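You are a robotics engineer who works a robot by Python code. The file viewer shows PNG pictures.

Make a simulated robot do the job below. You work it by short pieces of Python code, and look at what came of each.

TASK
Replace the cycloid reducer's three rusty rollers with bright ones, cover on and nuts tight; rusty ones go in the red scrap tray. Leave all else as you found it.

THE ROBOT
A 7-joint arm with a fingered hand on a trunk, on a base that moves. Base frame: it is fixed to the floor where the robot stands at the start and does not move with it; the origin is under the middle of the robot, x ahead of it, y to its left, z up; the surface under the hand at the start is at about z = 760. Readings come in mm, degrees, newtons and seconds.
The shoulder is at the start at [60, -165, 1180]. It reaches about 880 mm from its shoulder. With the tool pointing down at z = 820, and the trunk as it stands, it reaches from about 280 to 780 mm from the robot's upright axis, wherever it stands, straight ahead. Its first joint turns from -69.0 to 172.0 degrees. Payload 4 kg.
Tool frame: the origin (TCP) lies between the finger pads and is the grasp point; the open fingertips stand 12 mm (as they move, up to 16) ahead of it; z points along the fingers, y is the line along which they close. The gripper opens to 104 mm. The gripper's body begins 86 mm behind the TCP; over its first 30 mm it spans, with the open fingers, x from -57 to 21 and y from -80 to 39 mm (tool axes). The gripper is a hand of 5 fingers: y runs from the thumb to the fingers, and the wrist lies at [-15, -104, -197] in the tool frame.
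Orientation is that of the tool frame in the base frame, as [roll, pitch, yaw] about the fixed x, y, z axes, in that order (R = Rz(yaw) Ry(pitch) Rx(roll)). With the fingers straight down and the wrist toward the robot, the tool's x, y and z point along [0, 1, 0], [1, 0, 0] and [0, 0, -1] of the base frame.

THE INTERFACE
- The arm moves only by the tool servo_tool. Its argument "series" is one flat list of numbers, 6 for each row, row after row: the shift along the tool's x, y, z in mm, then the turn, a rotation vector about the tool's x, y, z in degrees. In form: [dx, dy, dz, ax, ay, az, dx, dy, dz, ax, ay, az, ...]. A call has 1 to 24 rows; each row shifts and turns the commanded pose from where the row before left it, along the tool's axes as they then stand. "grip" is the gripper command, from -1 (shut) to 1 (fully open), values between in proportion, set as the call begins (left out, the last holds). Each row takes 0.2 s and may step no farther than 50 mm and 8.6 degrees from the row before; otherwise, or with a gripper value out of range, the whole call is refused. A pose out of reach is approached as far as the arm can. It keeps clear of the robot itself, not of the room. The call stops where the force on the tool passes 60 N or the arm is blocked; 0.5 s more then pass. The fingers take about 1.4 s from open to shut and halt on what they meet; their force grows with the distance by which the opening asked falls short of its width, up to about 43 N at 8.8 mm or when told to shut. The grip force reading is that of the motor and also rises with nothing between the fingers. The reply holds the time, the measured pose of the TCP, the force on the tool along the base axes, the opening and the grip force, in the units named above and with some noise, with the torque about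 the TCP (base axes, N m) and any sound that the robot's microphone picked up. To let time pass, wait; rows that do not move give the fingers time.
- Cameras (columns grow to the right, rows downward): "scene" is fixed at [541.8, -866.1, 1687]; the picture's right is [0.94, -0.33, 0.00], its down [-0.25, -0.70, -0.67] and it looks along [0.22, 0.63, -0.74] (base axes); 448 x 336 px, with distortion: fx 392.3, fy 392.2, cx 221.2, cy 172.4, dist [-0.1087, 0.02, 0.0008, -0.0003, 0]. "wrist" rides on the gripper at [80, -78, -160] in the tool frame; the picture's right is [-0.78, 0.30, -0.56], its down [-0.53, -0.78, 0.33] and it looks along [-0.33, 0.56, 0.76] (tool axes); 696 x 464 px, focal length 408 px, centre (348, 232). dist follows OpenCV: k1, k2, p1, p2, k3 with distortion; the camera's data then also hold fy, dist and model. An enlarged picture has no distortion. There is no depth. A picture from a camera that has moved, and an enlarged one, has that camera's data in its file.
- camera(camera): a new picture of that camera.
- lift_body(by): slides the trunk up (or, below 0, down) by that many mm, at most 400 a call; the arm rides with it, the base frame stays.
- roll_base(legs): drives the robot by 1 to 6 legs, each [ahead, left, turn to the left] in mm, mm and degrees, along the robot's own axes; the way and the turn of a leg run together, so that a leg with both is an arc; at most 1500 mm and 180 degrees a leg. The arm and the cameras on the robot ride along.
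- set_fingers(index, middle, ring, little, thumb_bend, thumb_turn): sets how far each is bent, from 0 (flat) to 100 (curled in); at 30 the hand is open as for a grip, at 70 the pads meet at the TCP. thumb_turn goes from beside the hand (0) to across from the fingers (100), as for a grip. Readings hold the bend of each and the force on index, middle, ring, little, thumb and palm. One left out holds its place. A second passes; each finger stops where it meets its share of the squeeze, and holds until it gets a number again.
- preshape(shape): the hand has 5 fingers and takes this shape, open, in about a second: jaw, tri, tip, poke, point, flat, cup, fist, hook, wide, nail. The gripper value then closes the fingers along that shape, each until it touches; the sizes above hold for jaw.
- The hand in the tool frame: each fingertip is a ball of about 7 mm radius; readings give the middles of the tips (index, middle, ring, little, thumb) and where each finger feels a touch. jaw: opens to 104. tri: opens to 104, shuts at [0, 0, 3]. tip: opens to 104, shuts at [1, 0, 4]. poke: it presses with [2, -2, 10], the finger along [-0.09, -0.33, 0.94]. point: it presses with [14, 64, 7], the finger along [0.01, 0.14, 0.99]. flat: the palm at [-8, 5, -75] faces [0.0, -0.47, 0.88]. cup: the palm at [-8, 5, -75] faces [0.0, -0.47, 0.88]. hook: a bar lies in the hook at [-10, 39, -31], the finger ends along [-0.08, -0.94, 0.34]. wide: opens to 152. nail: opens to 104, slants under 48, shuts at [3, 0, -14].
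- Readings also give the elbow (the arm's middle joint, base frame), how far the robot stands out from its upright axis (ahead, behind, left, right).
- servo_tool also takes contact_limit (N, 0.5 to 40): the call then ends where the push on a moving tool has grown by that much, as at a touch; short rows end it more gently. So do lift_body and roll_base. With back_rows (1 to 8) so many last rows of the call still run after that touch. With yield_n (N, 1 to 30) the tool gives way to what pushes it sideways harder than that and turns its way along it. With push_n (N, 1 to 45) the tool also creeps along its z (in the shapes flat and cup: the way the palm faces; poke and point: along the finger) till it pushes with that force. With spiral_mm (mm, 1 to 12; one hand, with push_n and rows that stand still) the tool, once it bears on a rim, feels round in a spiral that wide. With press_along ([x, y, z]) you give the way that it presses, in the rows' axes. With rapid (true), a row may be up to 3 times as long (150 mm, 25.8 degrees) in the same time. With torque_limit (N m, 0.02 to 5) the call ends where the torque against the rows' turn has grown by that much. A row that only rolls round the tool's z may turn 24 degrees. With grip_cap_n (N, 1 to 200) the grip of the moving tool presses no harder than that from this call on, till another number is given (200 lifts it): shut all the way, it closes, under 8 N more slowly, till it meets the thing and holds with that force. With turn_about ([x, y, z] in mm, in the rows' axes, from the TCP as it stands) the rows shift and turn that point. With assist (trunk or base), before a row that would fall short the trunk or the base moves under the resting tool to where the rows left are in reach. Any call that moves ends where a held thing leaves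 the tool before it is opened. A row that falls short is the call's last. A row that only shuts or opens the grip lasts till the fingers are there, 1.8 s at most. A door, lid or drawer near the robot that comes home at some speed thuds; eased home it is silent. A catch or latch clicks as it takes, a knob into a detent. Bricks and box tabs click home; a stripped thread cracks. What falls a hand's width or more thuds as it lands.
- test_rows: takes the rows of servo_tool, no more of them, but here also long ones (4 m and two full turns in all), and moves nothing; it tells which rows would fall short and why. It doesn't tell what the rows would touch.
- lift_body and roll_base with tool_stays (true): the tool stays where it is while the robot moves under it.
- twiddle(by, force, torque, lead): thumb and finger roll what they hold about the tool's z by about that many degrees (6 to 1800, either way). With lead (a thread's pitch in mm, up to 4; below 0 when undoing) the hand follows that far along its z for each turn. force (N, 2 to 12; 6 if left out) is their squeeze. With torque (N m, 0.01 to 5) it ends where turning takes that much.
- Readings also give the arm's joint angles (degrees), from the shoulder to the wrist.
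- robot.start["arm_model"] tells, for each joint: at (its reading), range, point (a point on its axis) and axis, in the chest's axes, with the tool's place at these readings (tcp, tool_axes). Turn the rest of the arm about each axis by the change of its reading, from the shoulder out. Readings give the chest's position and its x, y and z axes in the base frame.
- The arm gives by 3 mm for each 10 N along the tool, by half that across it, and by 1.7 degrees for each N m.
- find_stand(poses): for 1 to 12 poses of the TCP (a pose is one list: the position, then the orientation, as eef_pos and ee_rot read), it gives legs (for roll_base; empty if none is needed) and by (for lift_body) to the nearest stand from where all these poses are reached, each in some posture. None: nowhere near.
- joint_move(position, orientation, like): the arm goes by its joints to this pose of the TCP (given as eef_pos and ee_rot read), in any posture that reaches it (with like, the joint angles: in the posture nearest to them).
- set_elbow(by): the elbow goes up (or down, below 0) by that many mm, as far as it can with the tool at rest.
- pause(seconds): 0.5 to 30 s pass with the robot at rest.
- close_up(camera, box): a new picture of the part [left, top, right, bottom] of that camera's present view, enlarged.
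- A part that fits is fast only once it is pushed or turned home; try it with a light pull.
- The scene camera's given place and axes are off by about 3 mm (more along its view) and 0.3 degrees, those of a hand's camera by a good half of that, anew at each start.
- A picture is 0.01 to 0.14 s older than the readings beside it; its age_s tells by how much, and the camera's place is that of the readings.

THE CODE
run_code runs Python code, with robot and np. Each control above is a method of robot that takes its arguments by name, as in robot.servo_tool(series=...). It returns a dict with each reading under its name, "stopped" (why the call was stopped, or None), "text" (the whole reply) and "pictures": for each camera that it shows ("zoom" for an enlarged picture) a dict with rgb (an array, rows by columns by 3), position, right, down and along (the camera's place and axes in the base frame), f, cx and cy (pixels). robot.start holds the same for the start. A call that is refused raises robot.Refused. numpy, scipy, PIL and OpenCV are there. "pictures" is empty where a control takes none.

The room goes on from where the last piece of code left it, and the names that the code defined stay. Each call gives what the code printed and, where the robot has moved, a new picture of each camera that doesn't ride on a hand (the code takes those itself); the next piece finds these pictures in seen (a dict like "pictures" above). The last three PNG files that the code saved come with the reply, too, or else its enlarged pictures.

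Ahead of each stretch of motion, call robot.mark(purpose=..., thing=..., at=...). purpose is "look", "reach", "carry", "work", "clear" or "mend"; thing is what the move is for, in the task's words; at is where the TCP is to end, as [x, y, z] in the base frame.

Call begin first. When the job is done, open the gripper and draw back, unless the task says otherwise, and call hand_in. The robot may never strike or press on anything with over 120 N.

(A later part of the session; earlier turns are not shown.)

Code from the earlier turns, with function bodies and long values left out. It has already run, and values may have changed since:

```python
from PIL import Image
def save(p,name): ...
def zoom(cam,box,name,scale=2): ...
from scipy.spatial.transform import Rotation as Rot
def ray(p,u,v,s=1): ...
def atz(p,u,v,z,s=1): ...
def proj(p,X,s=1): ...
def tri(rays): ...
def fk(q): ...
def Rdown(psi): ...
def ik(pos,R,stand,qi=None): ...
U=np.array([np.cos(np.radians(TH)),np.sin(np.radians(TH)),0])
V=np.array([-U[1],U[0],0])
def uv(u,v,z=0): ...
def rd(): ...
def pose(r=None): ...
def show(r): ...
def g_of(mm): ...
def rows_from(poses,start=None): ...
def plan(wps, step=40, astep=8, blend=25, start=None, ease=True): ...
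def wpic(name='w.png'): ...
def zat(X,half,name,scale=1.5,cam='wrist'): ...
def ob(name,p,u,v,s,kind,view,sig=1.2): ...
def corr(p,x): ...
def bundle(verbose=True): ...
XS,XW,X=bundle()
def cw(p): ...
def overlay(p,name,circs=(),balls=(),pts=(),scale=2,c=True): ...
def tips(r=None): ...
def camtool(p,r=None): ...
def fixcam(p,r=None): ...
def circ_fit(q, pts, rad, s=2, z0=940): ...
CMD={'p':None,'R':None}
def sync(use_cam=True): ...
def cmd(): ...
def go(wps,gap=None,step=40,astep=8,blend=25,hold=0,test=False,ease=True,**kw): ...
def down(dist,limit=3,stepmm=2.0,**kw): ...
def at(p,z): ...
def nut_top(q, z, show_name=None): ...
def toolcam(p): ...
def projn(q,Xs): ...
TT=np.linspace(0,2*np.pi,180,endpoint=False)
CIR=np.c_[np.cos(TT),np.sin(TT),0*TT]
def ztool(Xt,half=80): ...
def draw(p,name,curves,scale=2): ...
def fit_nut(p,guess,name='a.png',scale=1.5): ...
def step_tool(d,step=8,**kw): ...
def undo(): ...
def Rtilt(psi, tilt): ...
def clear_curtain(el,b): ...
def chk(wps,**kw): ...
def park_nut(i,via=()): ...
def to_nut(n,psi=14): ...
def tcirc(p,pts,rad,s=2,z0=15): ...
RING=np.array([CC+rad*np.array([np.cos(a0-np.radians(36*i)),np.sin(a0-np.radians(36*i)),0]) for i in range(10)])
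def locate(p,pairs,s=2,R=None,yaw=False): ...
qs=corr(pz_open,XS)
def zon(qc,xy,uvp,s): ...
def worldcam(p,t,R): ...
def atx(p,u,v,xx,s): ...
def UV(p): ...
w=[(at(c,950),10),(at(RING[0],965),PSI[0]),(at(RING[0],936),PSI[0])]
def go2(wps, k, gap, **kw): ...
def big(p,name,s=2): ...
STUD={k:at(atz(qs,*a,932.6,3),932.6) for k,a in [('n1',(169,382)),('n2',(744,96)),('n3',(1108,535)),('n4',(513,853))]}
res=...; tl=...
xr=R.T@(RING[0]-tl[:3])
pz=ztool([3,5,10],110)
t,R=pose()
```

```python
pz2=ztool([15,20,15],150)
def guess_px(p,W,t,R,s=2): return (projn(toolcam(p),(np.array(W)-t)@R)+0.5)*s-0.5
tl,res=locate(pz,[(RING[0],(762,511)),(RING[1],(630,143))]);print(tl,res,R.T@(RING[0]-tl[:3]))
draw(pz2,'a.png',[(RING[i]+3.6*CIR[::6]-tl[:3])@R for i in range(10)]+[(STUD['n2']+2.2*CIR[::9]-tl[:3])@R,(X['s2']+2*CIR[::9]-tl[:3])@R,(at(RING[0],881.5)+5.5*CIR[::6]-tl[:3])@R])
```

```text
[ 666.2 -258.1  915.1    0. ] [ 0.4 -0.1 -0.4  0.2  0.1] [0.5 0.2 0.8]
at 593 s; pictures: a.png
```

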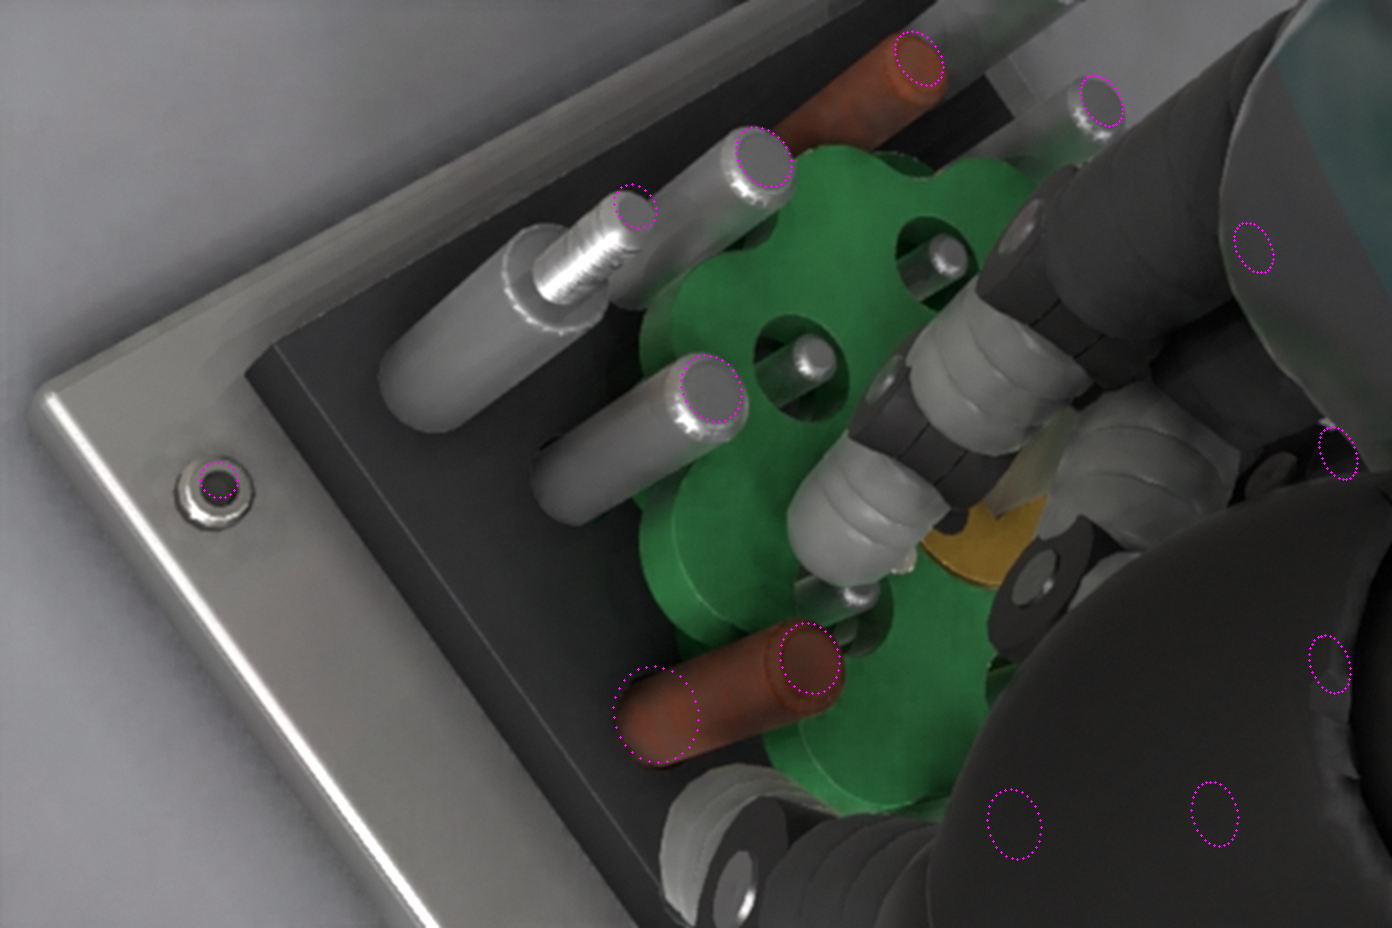

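```python
r=show(robot.servo_tool(series=[0.4,0,0.9,0,0,0]+[0.]*6,grip=-1,grip_cap_n=8));CMD['p']=CMD['p']+CMD['R']@np.array([0.4,0,0.9])
r=show(robot.servo_tool(series=[0.]*6)) if r['finger forces'][0]<5 else r
pz=ztool([3,5,15],110);big(pz,'a.png',1.5)
if r['finger forces'][0]>4:
    robot.mark(purpose='carry',thing='rusty roller',at=list(uv(905,-690,905)))
    c,R=cmd()
    r=go([(at(c,c[2]+52),None)],step=5,contact_limit=6)
    pzh=ztool([0,0,22],110);big(pzh,'b.png')
```

```text
t 594.7 pos [669.1, -253.8, 914.5] rot [179.8, -0.1, 40.3] F [3.5, 2.7, 0.1] T [-0.01, -0.02, -0.02] gap 7.1 gf 7.3 stop None
   tips [1.7, 3.1, 2.1] [1.3, -8.1, 1.8] ff [5.4, 0.0, 0.0, 0.0, 3.3, 0.1] q [92.6, 51.6, -106.3, 120.6, -123.0, 102.9, -46.3]
   >> touch: [[-1.6, 2.6, 5.0], -, -, -, [-2.1, -2.6, 2.5]]
   >> joints allow a turn about the tool's z of: [250.0, -100.0]
   >> stops so far: 3
t 596.1 pos [667.0, -256.4, 927.7] rot [179.9, 0.1, 40.2] F [0.7, -0.3, 0.2] T [0.02, 0.03, 0.01] gap 0.0 gf 6.9 stop stopped in row 5: the held thing left the tool; the commanded pose is now the measured one
   tips [1.8, 4.8, 3.5] [1.0, -5.6, 1.9] ff [0.0, 0.1, 0.0, 0.1, 0.0, 0.1] q [93.8, 52.0, -105.3, 121.1, -121.6, 104.1, -47.3]
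   >> joints allow a turn about the tool's z of: [250.0, -100.0]
   >> stops so far: 3
   >> stopped in row 5: the held thing left the tool; the commanded pose is now the measured one
at 596 s; pictures: scene, a.png, b.png
```

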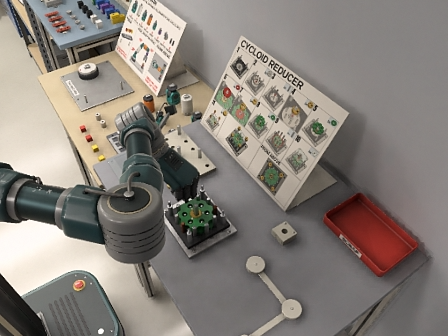

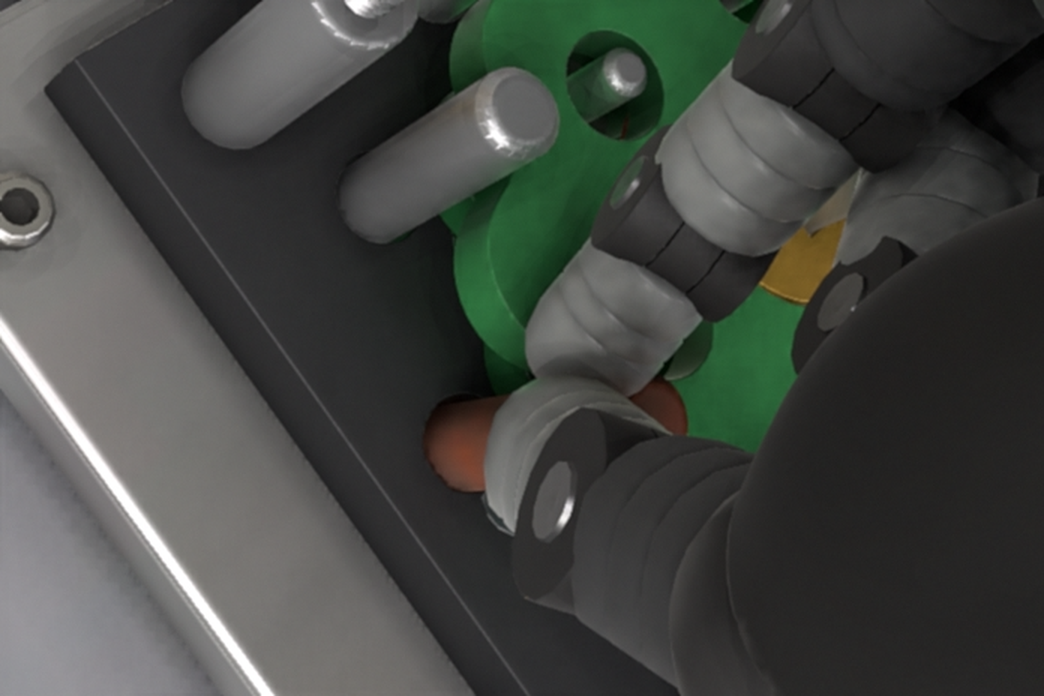

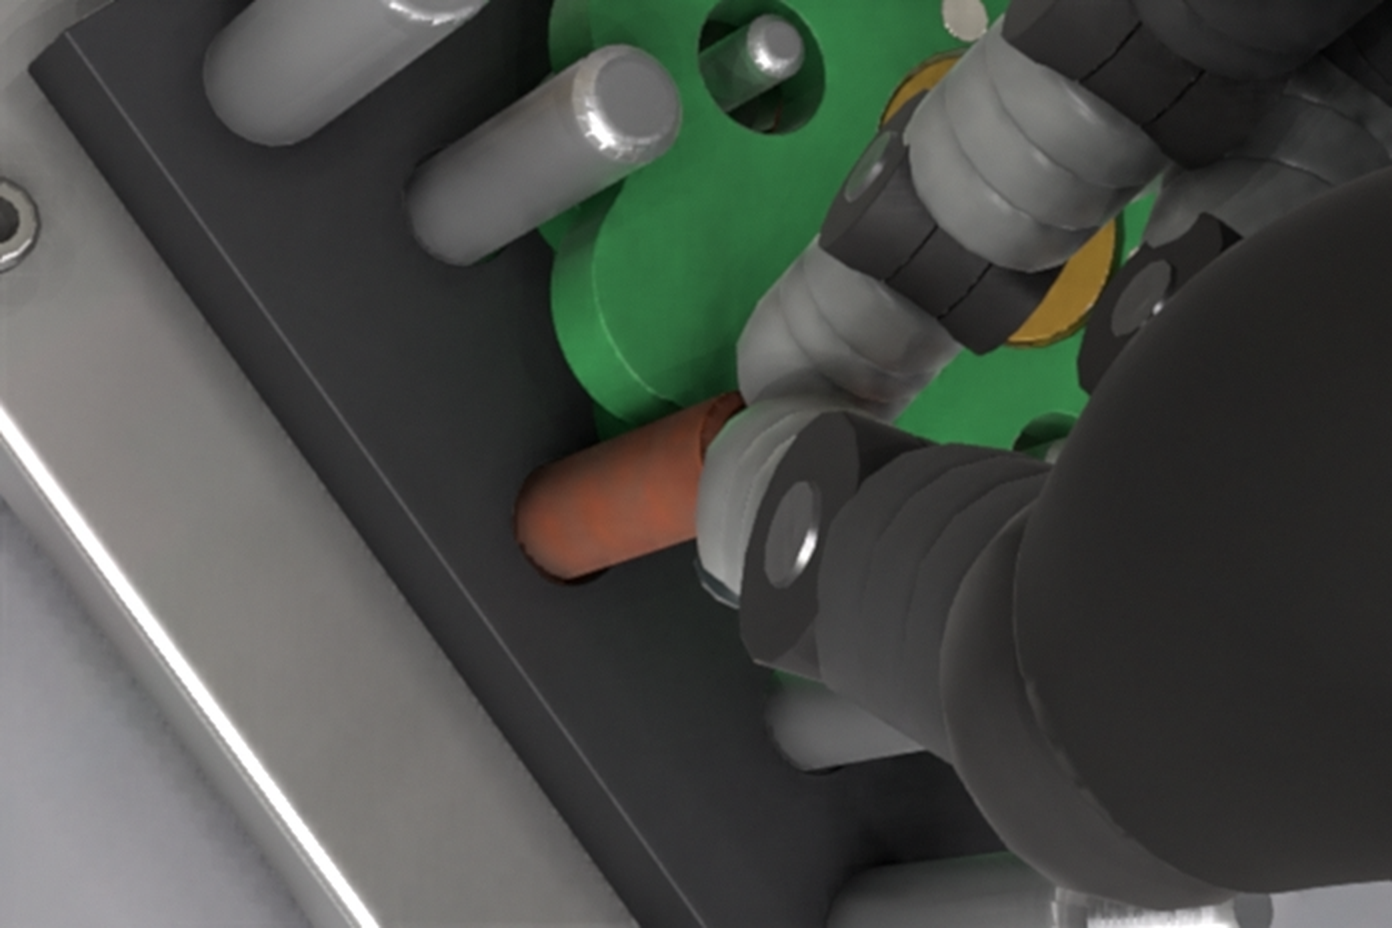

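```python
Rg=Rot.from_euler('xyz',[179.8,-0.1,40.3],degrees=True).as_matrix()
tl,res=locate(pz,[(RING[1],(522,106)),(X['s2'],(20,207)),(at(RING[0],881.5),(470,441))],s=1.5,R=Rg);print(tl,res,Rg.T@(RING[0]-tl[:3]))
tl,res=locate(pzh,[(RING[1],(635,97)),(at(RING[0],881.5),(568,521)),(at(RING[1],881.5),(457,207))],s=2);R=pose()[1];print(tl,res,R.T@(RING[0]-tl[:3]))
f=rd()['fingertips']
def ball(p,c,rad):
    a=np.array(c)-toolcam(p)['position'];a/=np.linalg.norm(a);e1=np.cross(a,[0,0,1]);e1/=np.linalg.norm(e1);e2=np.cross(a,e1)
    return np.array(c)+rad*(np.outer(np.cos(TT[::4]),e1)+np.outer(np.sin(TT[::4]),e2))
draw(pzh,'a.png',[ball(pzh,f[0],7),ball(pzh,f[4],8)])
```

```text
[ 668.3 -256.8  913.6   -0.2] [ 1.9  1.9  0.  -2.4 -2.1  0.4 -1.5] [-1.9 -0.2 -0.8]
[ 667.6 -258.6  925.6   -0. ] [-0.   0.9 -0.3  0.4  0.3 -1.4 -0.1] [-0.2 -1.1 11.2]
at 596 s; pictures: a.png
```

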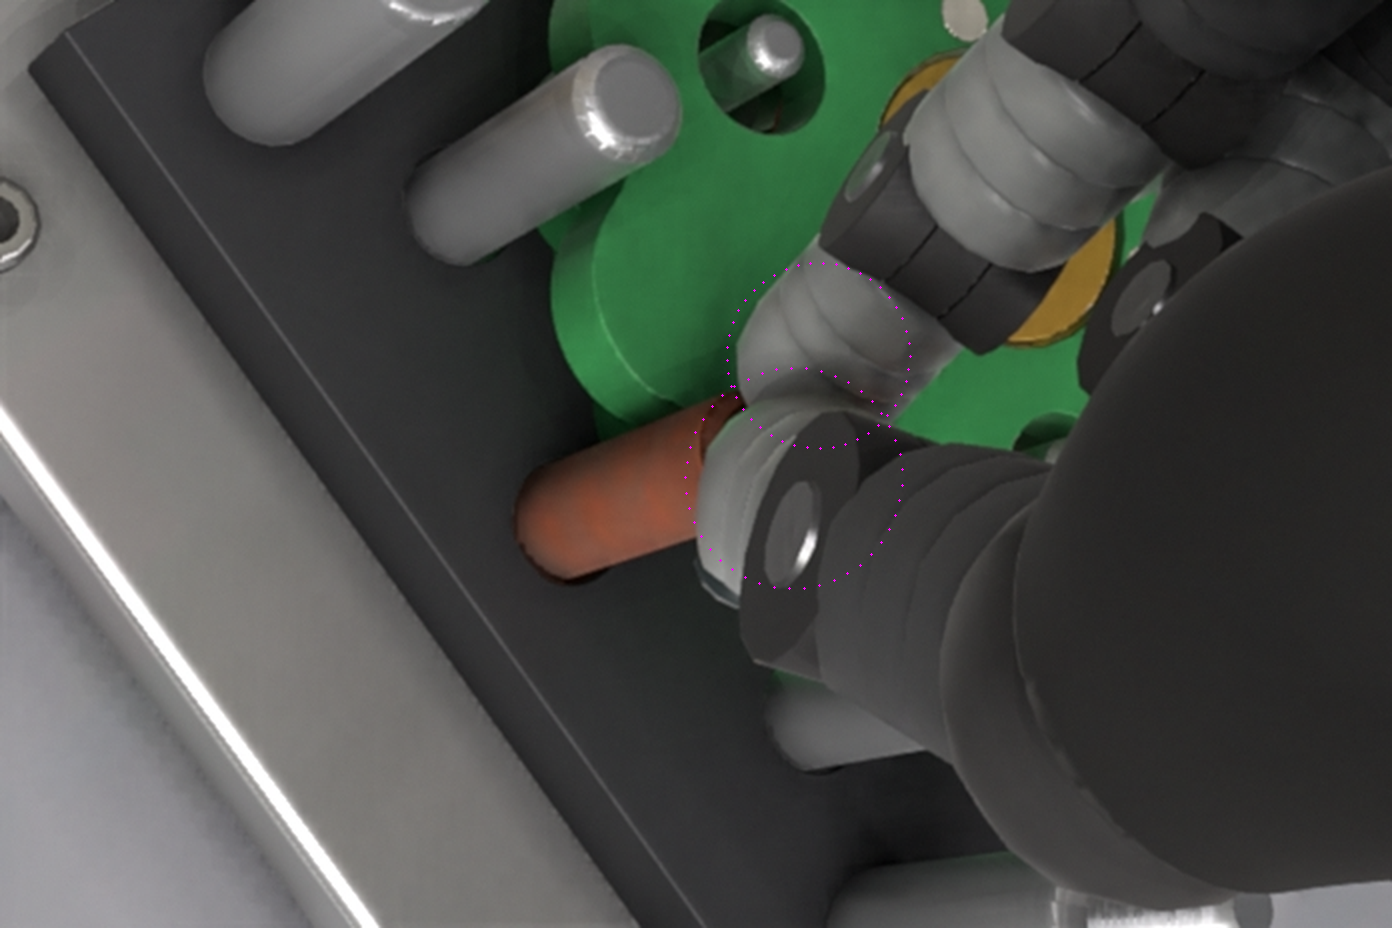

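```python
robot.mark(purpose='mend',thing='rusty roller',at=list(at(RING[0],955)))
sync();c,R=cmd()
go([(at(c,955),None)],step=15,gap=30)
r=show(robot.preshape(shape='tri'));print(r['fingertips'])
pw=wpic()
```

```text
t 597.4 pos [666.9, -257.2, 956.6] rot [179.9, 0.0, 40.2] F [-1.0, -0.4, 0.4] T [-0.04, 0.0, 0.03] gap 28.9 gf 0.0 stop None
   tips [1.2, 22.2, 3.7] [-0.7, -23.1, 2.5] ff [0.0, 0.0, 0.1, 0.0, 0.0, 0.1] q [96.5, 52.8, -103.2, 122.0, -118.5, 106.5, -49.0]
   >> joints allow a turn about the tool's z of: [250.0, -100.0]
   >> stops so far: 3
t 598.2 pos [666.9, -257.2, 956.3] rot [179.9, 0.0, 40.2] F [0.0, 0.0, -0.9] T [0.0, -0.01, -0.01] gap 94.3 gf 0.0 stop None
   tips [9.6, 57.8, 2.7] [0.0, -58.8, 1.7] ff [0.0, 0.0, 0.0, 0.0, 0.1, 0.0] q [96.5, 52.7, -103.2, 121.9, -118.5, 106.5, -49.0]
   >> stops so far: 3
[[9.6, 57.8, 2.7], [-10.5, 54.9, 5.5], [-25.1, -7.2, -55.7], [-35.6, -8.6, -61.7], [0.0, -58.8, 1.7]]
at 599 s; pictures: scene, w.png
```

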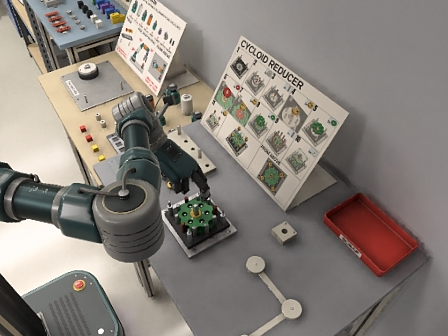

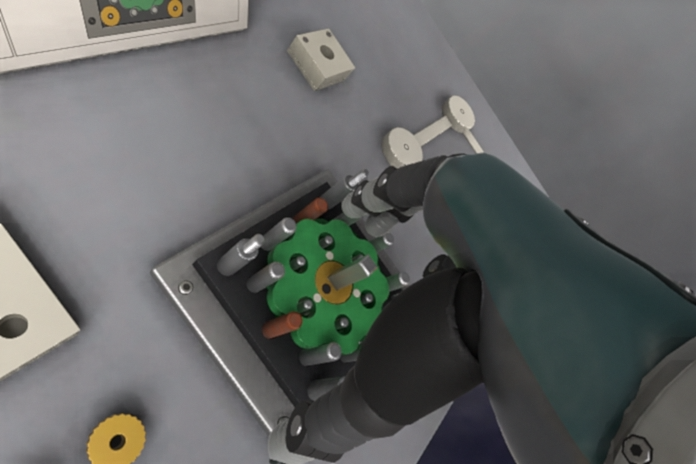

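```python
PSI={0:-74,3:-21,7:24}
sync();c,R=cmd()
robot.mark(purpose='reach',thing='rusty roller',at=list(at(RING[0],913)))
r=go([(at(RING[0],954),PSI[0])],astep=6,gap=20,hold=1);print(r['fingertips'])
pz=ztool([5,10,30],150);t,R=pose();f=r['fingertips']
draw(pz,'a.png',[(RING[i]+3.6*CIR[::6]-t)@R for i in range(10)]+[ball(pz,f[0],7),ball(pz,f[1],7),ball(pz,f[4],8)])
```

```text
t 603.8 pos [665.2, -258.4, 953.0] rot [-179.8, -0.2, 16.0] F [0.0, 0.0, -0.3] T [0.0, 0.0, 0.01] gap 19.8 gf 0.1 stop None
   tips [8.2, 17.7, 3.7] [-0.2, -18.5, 3.4] ff [0.0, 0.0, 0.0, 0.0, 0.0, 0.0] q [106.3, 44.7, -115.7, 113.4, -101.0, 105.9, -26.1]
   >> joints allow a turn about the tool's z of: [220.0, -120.0]
   >> stops so far: 3
[[8.2, 17.7, 3.7], [-8.8, 16.8, 4.4], [-25.1, -7.2, -55.7], [-35.6, -8.6, -61.7], [-0.2, -18.5, 3.4]]
at 604 s; pictures: scene, a.png
```

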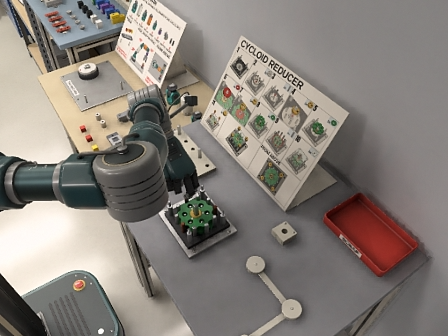

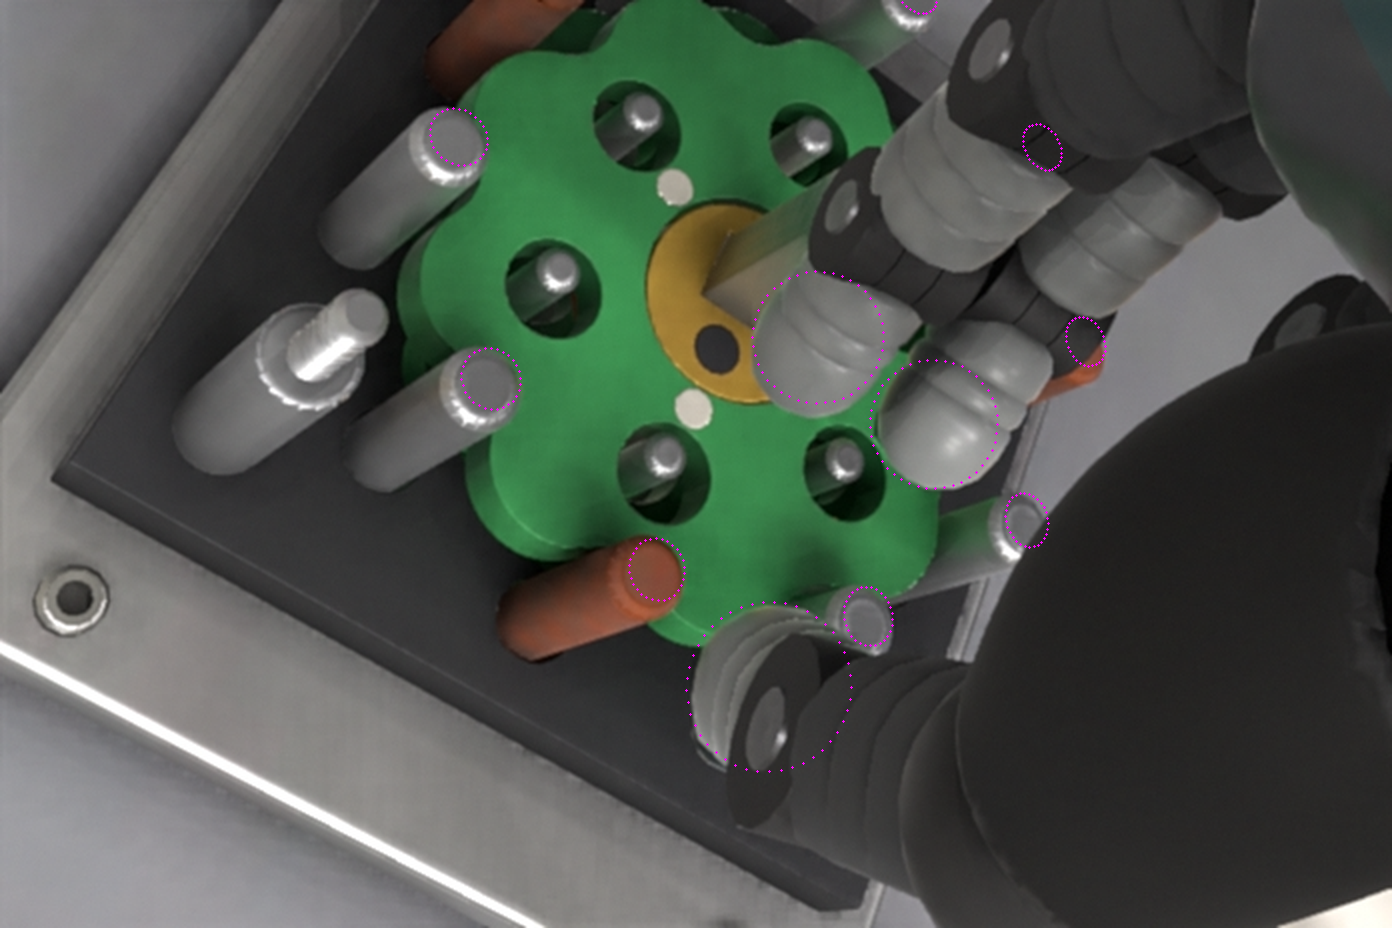

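```python
tl,res=locate(pz,[(RING[0],(653,570)),(RING[1],(485,380)),(RING[2],(454,138)),(RING[9],(866,619)),(RING[8],(1026,520)),(STUD['n2'],(359,315)),(X['s2'],(74,598))],yaw=True);print(tl,res)
R=pose()[1];xr=R.T@(RING[0]-tl[:3]);print('roller top in tool',xr,'direct',atz(toolcam(pz),653,570,xr[2],2))
RT=np.array([-0.2,1.6,0])
d=xr-RT
r=step_tool(d-[0,0,4],step=12,contact_limit=4)
pz=ztool([10,10,12],130)
tl2=tl[:3]+R@(d-[0,0,4])
draw(pz,'a.png',[(RING[i]+3.6*CIR[::6]-tl2)@R for i in range(10)]+[(STUD['n2']+2.2*CIR[::9]-tl2)@R])
```

```text
[ 664.8 -259.6  951.9   -0.6] [ 0.3  1.8 -0.2  1.5 -2.1  0.5  0.3 -0.4 -0.3 -0.3  1.7 -2.3  0.1 -0.5 -0.2]
roller top in tool [ 2.2 -1.  37.5] direct [ 2.4 -0.7 37.5]
t 605.7 pos [667.7, -257.3, 920.4] rot [-179.8, -0.2, 16.0] F [0.1, -0.2, 1.0] T [0.02, -0.01, 0.02] gap 19.8 gf 0.2 stop None
   tips [8.2, 17.7, 3.7] [-0.2, -18.5, 3.4] ff [0.0, 0.1, 0.1, 0.1, 0.0, 0.0] q [102.3, 43.5, -117.1, 111.9, -104.1, 103.1, -24.6]
   >> joints allow a turn about the tool's z of: [220.0, -120.0]
   >> stops so far: 3
at 606 s; pictures: scene, a.png
```

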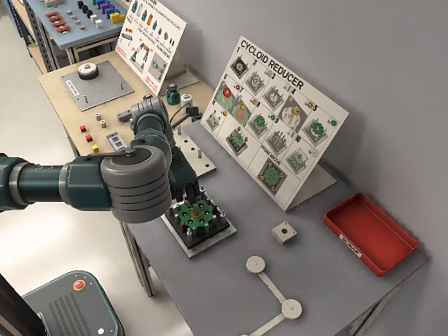

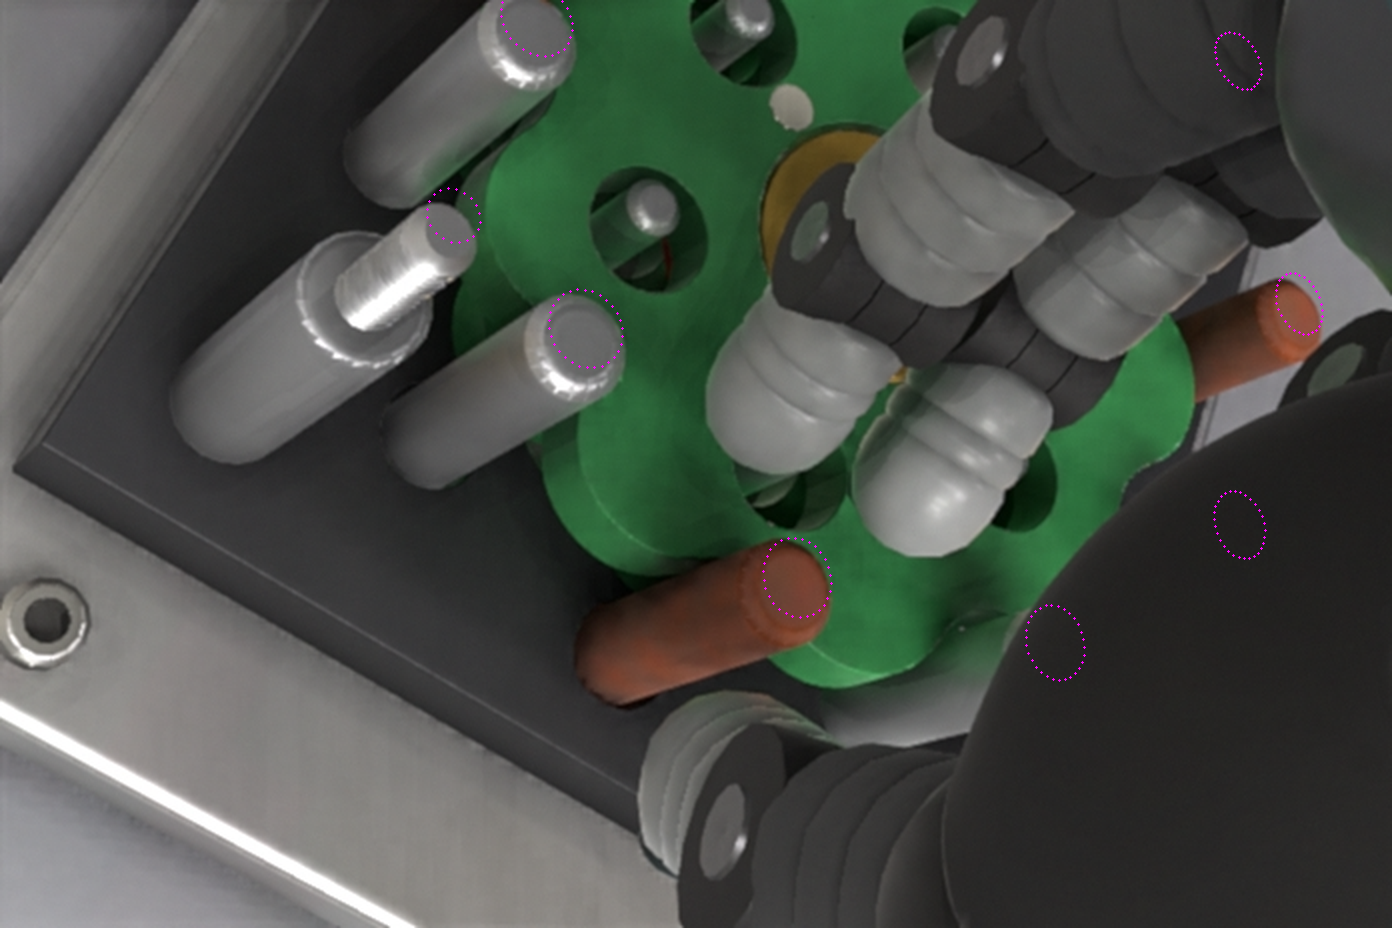

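```python
tl,res=locate(pz,[(RING[0],(794,582)),(RING[1],(583,334)),(RING[2],(533,24)),(RING[7],(1294,309)),(STUD['n2'],(449,229)),(X['s2'],(46,620))],yaw=True);print(tl,res,pose()[1].T@(RING[0]-tl[:3]))
r=show(robot.servo_tool(series=[0,0,1,0,0,0]*7+[0,0,-0.6,0,0,0],contact_limit=1.5,back_rows=1))
pz=ztool([10,10,12],130);big(pz,'a.png')
```

```text
[ 666.7 -257.2  918.2   -0.4] [ 0.6  1.8 -0.6  1.7 -1.2  1.7  1.3 -1.8 -0.4 -1.   0.7 -2.7 -0.1] [-0.2  0.7  3.9]
t 607.5 pos [668.5, -256.8, 914.8] rot [-179.8, -0.2, 16.0] F [-0.4, -0.1, -0.6] T [-0.03, 0.02, 0.0] gap 19.8 gf 0.0 stop None
   tips [8.2, 17.7, 3.7] [-0.2, -18.5, 3.4] ff [0.1, 0.1, 0.1, 0.0, 0.0, 0.0] q [101.7, 43.3, -117.3, 111.6, -104.6, 102.6, -24.4]
   >> joints allow a turn about the tool's z of: [220.0, -120.0]
   >> stops so far: 3
at 608 s; pictures: scene, a.png
```

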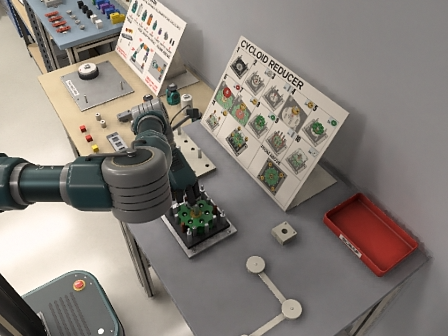

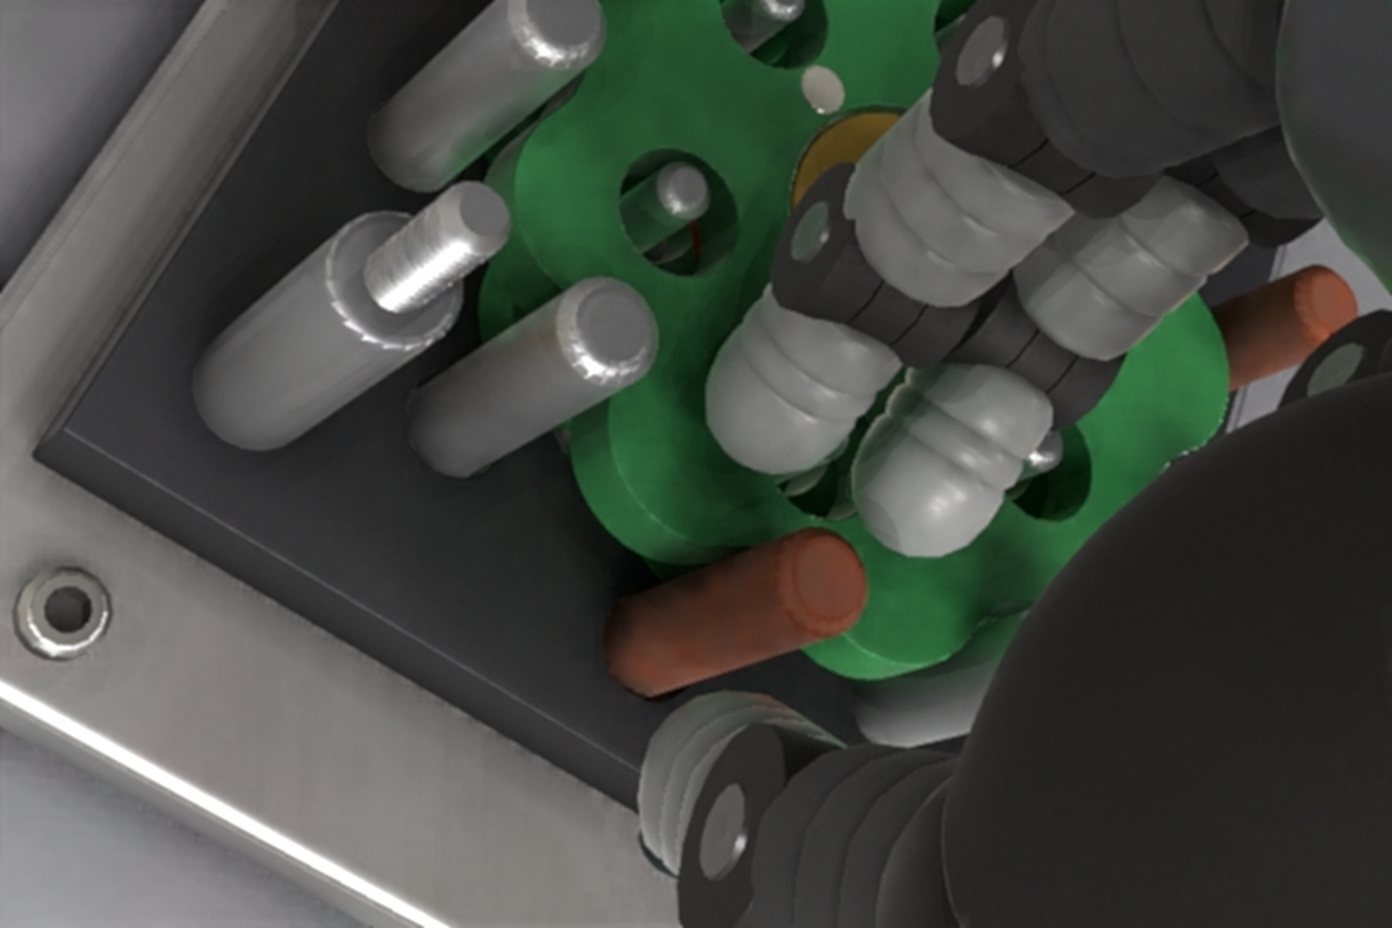

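```python
CMD['p']=CMD['p']+CMD['R']@np.array([0,0,6.4])
r=show(robot.servo_tool(series=[0,0,0.9,0,0,0]*6+[0,0,-0.6,0,0,0],contact_limit=1.5,back_rows=1))
pz=ztool([10,10,12],130);big(pz,'a.png')
```

```text
t 609.3 pos [668.3, -255.4, 911.4] rot [-179.8, -0.2, 16.0] F [0.4, 0.2, 1.4] T [-0.03, 0.01, -0.02] gap 20.5 gf 0.1 stop stopped in row 7: the force on the tool changed by as much as was asked; the commanded pose now lies on the row's line, as far along as the tool got
   tips [9.3, 18.2, 3.9] [-0.2, -18.5, 3.4] ff [0.6, 0.5, 0.0, 0.0, 0.0, 0.0] q [101.3, 43.2, -117.4, 111.4, -104.9, 102.4, -24.3]
   >> touch: [[4.6, 17.6, 11.8], [-13.9, 15.2, 11.7], -, -, -]
   >> joints allow a turn about the tool's z of: [220.0, -120.0]
   >> stops so far: 3
   >> stopped in row 7: the force on the tool changed by as much as was asked; the commanded pose now lies on the row's line, as far along as the tool got
at 609 s; pictures: scene, a.png
```

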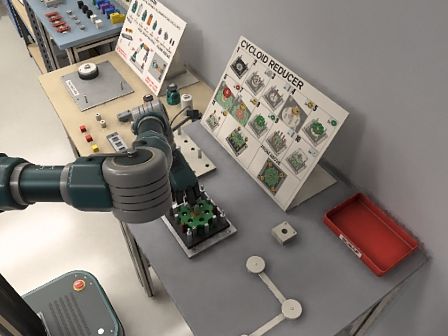

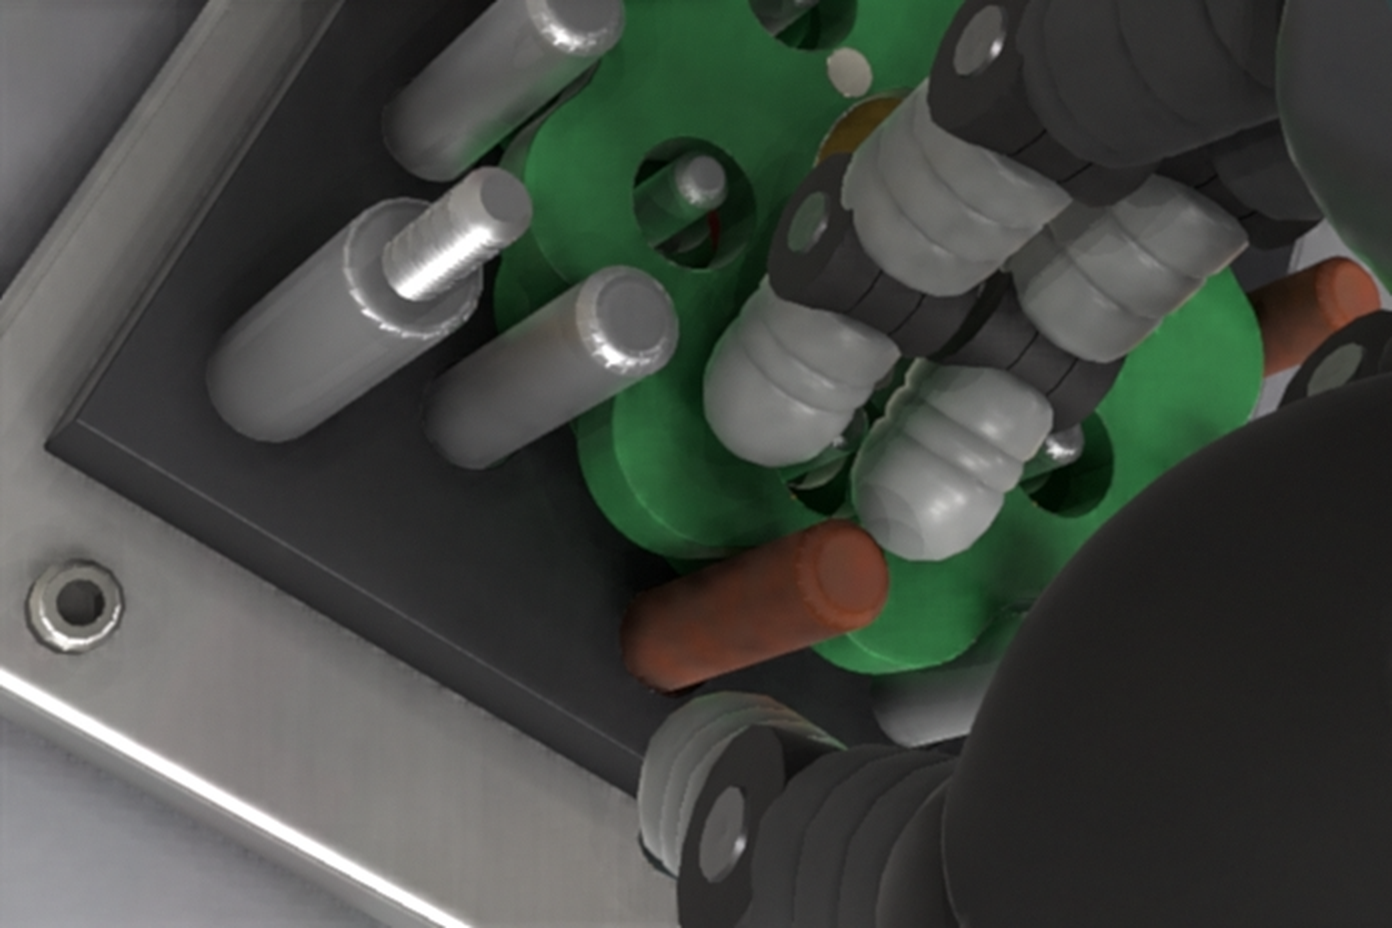

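```python
tl,res=locate(pz,[(RING[0],(851,569)),(RING[1],(636,313)),(RING[7],(1351,287)),(STUD['n2'],(503,197)),(X['s2'],(80,603))],yaw=True);print(tl,res,pose()[1].T@(RING[0]-tl[:3]))
CMD['p']=CMD['p']+CMD['R']@np.array([0,0,4.0])
r=show(robot.servo_tool(series=[0,0,-1.0,0,0,0]+[0.]*12,grip=-1,grip_cap_n=4));CMD['p']=CMD['p']+CMD['R']@np.array([0,0,-1.0]);print(r['fingertips'])
pz=ztool([10,10,12],130);big(pz,'a.png')
```

```text
[ 667.4 -256.7  910.4   -0.5] [ 0.4  0.6 -1.5  0.8  0.8 -0.6 -0.2  0.   0.8 -1.  -0.2] [-1.  1. -4.]
t 611.2 pos [667.0, -256.6, 912.3] rot [-179.7, -0.2, 16.1] F [-0.2, 0.1, -0.2] T [-0.02, 0.03, 0.0] gap 1.7 gf 4.2 stop None
   tips [9.0, 8.1, 3.4] [-0.8, -9.0, 3.0] ff [3.4, 2.7, 0.1, 0.0, 3.2, 0.0] q [101.4, 43.3, -117.4, 111.6, -104.8, 102.5, -24.3]
   >> mean force: [-0.17, 0.5, 0.1]
   >> touch: [[4.4, 5.0, 5.2], [-4.1, 5.1, 4.2], -, -, [0.5, -1.9, 2.4]]
   >> joints allow a turn about the tool's z of: [220.0, -120.0]
   >> stops so far: 3
[[9.0, 8.1, 3.4], [-8.8, 7.0, 3.9], [-23.7, -7.1, -60.7], [-35.6, -7.8, -66.3], [-0.8, -9.0, 3.0]]
at 611 s; pictures: scene, a.png
```

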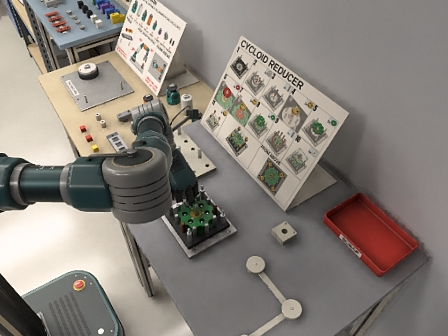

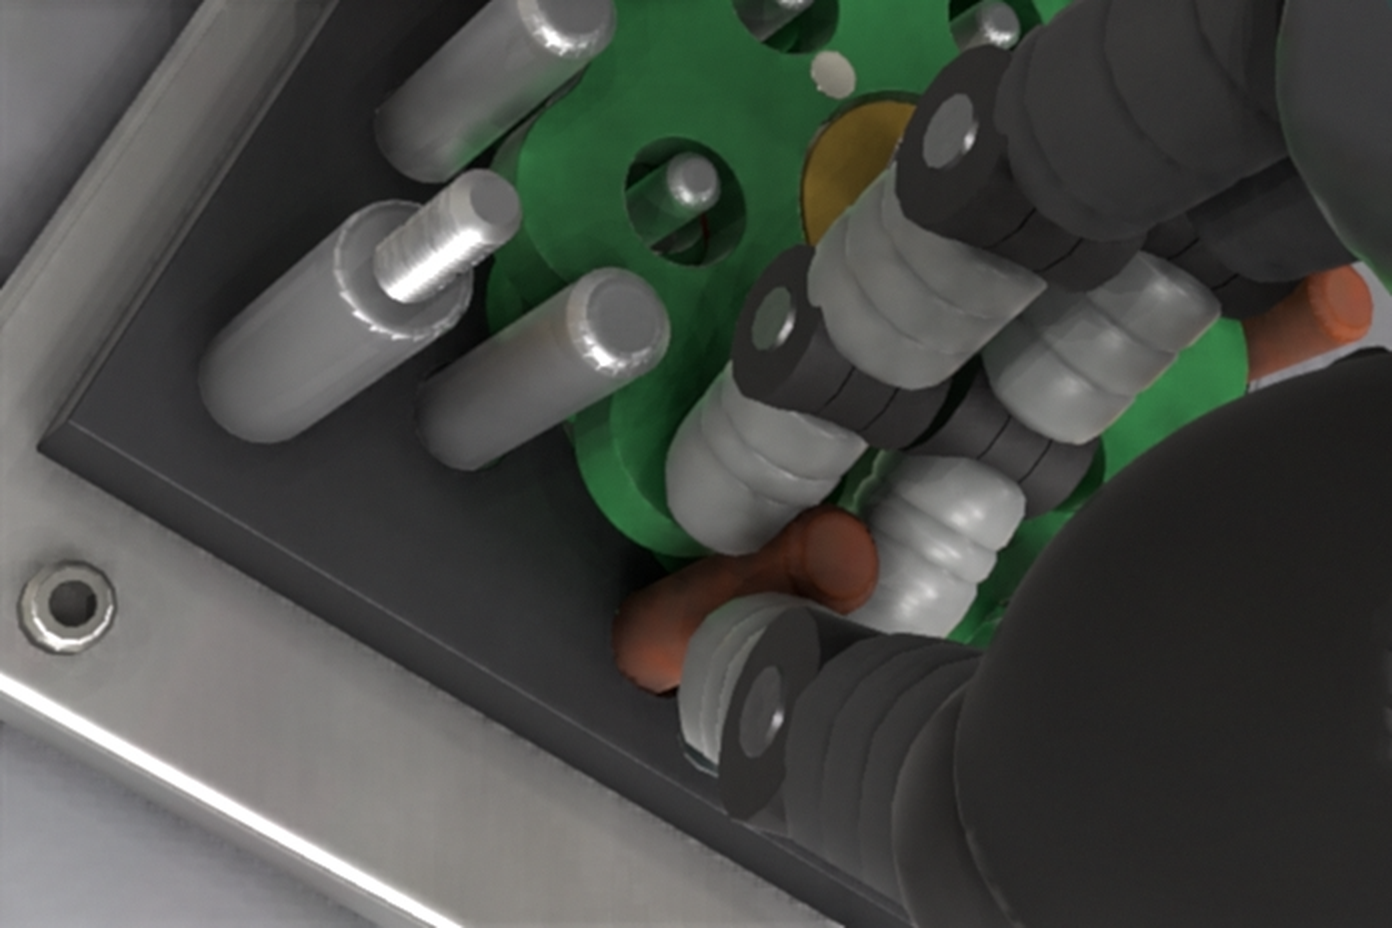

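```python
pz_g0=pz
robot.mark(purpose='carry',thing='rusty roller',at=list(uv(905,-690,905)))
c,R=cmd()
r=go([(at(c,c[2]+54),None)],step=5,contact_limit=5)
pzh=ztool([5,5,25],110);big(pzh,'a.png');print(r['fingertips'])
```

```text
t 614.2 pos [666.5, -256.8, 965.5] rot [-179.7, -0.2, 16.0] F [0.4, 0.1, -0.9] T [0.03, -0.01, 0.0] gap 1.7 gf 3.8 stop None
   tips [9.0, 8.1, 3.4] [-0.8, -9.0, 3.0] ff [3.1, 2.8, 0.0, 0.0, 3.0, 0.0] q [109.4, 43.8, -117.5, 113.1, -98.8, 105.2, -26.6]
   >> touch: [[4.8, 4.9, 3.8], [-3.8, 5.2, 4.2], -, -, [0.1, -1.9, 2.7]]
   >> joints allow a turn about the tool's z of: [220.0, -120.0]
   >> stops so far: 3
[[9.0, 8.1, 3.4], [-8.8, 7.0, 3.9], [-24.6, -6.2, -61.7], [-35.8, -6.6, -66.6], [-0.8, -9.0, 3.0]]
at 614 s; pictures: scene, a.png
```

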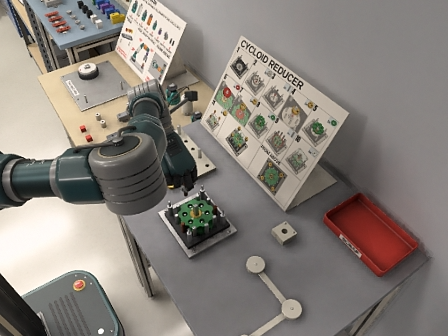

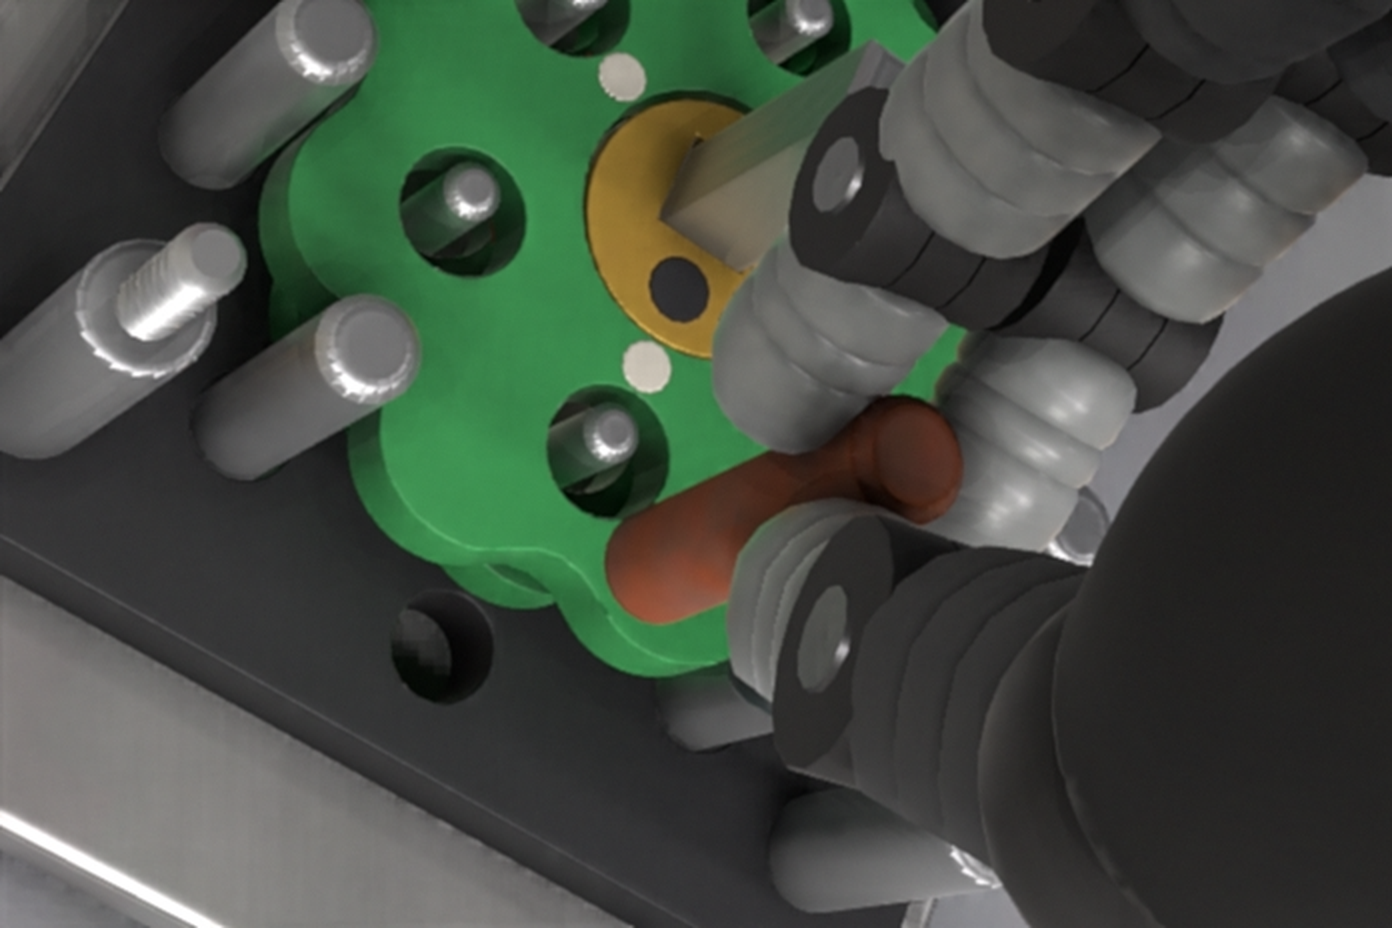

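```python
q=toolcam(pzh)
top=atz(q,917,455,-3,2);print('top',top)
for L in (38,40,42,44): print(L,atz(q,654,566,-3+L-1.3,2))
tl,res=locate(pzh,[(RING[1],(374,343)),(RING[2],(333,28)),(STUD['n2'],(215,255))],yaw=False);print(tl,res)
R=pose()[1];print('hole',atz(worldcam(pzh,tl[:3],R),442,646,881.5,2),RING[0], np.linalg.norm(atz(worldcam(pzh,tl[:3],R),441,589,881.5,2)-atz(worldcam(pzh,tl[:3],R),443,703,881.5,2)))
HP=[((80,-78,-160),32),((-15,-104,-197),62),((24,65,-55),5),((24,40,-129),10),((-58,45,-90),10),((0,0,38),6),((24,-68,-90),10)]
def board_clear(ps):
    m=1e9
    for p_,R_ in ps:
        for h,rad in HP:
            w=p_+R_@np.array(h);u,v,z=w@U,w@V,w[2]
            a=np.array([798,861.]);b=np.array([943,1125.]);t=np.clip((np.array([u,z])-a)@(b-a)/((b-a)@(b-a)),0,1)
            d2=np.linalg.norm(a+t*(b-a)-[u,z]);dv=max(0,-553-v,v+136)
            d=np.hypot(d2,dv)-rad
            if d<m: m=d;wh=(h,round(u),round(v),round(z))
    return round(m),wh
def tray_path(k):
    c=cmd()[0];tp=[uv(900,-694,908),uv(902,-682,908),uv(896,-704,908)][k];Rt=Rtilt(-12,24)
    psi_now=np.degrees(np.arctan2(cmd()[1][1,1],cmd()[1][0,1]))
    return [(at(c,992),None),(uv(720,-590,1000),Rtilt((psi_now-12)/2,10)),(tp+uv(-25,8,55),Rt),(tp,Rt)]
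w=tray_path(0);print(chk(w,step=36,blend=20),board_clear(plan(w,36,8,20,start=cmd())),len(plan(w,36,8,20,start=cmd())))
```

```text
top [ 0.   2.2 -3. ]
38 [ 1.5 -0.8 33.7]
40 [ 0.7 -0.  35.7]
42 [-0.2  0.8 37.7]
44 [-1.   1.6 39.7]
[ 667.  -257.1  965.3   -0. ] [ 0.   0.7 -0.1  0.2  0.1 -0.8 -0.2]
hole [ 666.6 -257.7  881.5] [ 666.7 -257.9  914.4] 11.165064509555519
True (34, ((80, -78, -160), 813, -562, 1022)) 16
at 614 s; pictures: scene
```

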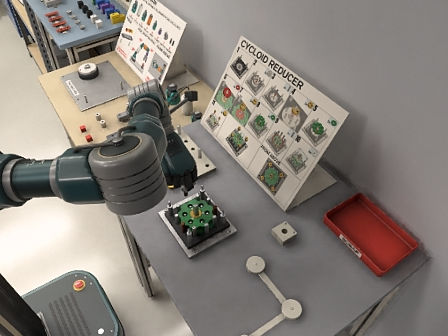

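```python
r=go(w,step=36,blend=20);print(r['fingertips'])
pw=wpic()
p=zoom('scene',[300,170,430,285],'a.png',2)
```

```text
t 618.5 pos [1039.6, -457.6, 910.3] rot [156.0, 0.0, 78.0] F [0.8, -0.3, -0.1] T [0.03, 0.01, -0.02] gap 1.7 gf 4.0 stop None
   tips [9.0, 8.1, 3.4] [0.2, -8.1, 3.1] ff [3.0, 2.4, 0.0, 0.1, 3.1, 0.1] q [87.1, 41.3, -122.9, 36.4, -123.4, 16.7, -111.5]
   >> touch: [[5.0, 5.7, 4.7], [-3.8, 5.1, 4.5], -, -, [0.5, -1.5, 2.0]]
   >> joints allow a turn about the tool's z of: [40.0, 0.0]
   >> stops so far: 3
[[9.0, 8.1, 3.4], [-8.8, 7.0, 3.9], [-24.6, -6.2, -61.7], [-35.8, -6.6, -66.6], [0.2, -8.1, 3.1]]
at 619 s; pictures: scene, w.png, a.png
```

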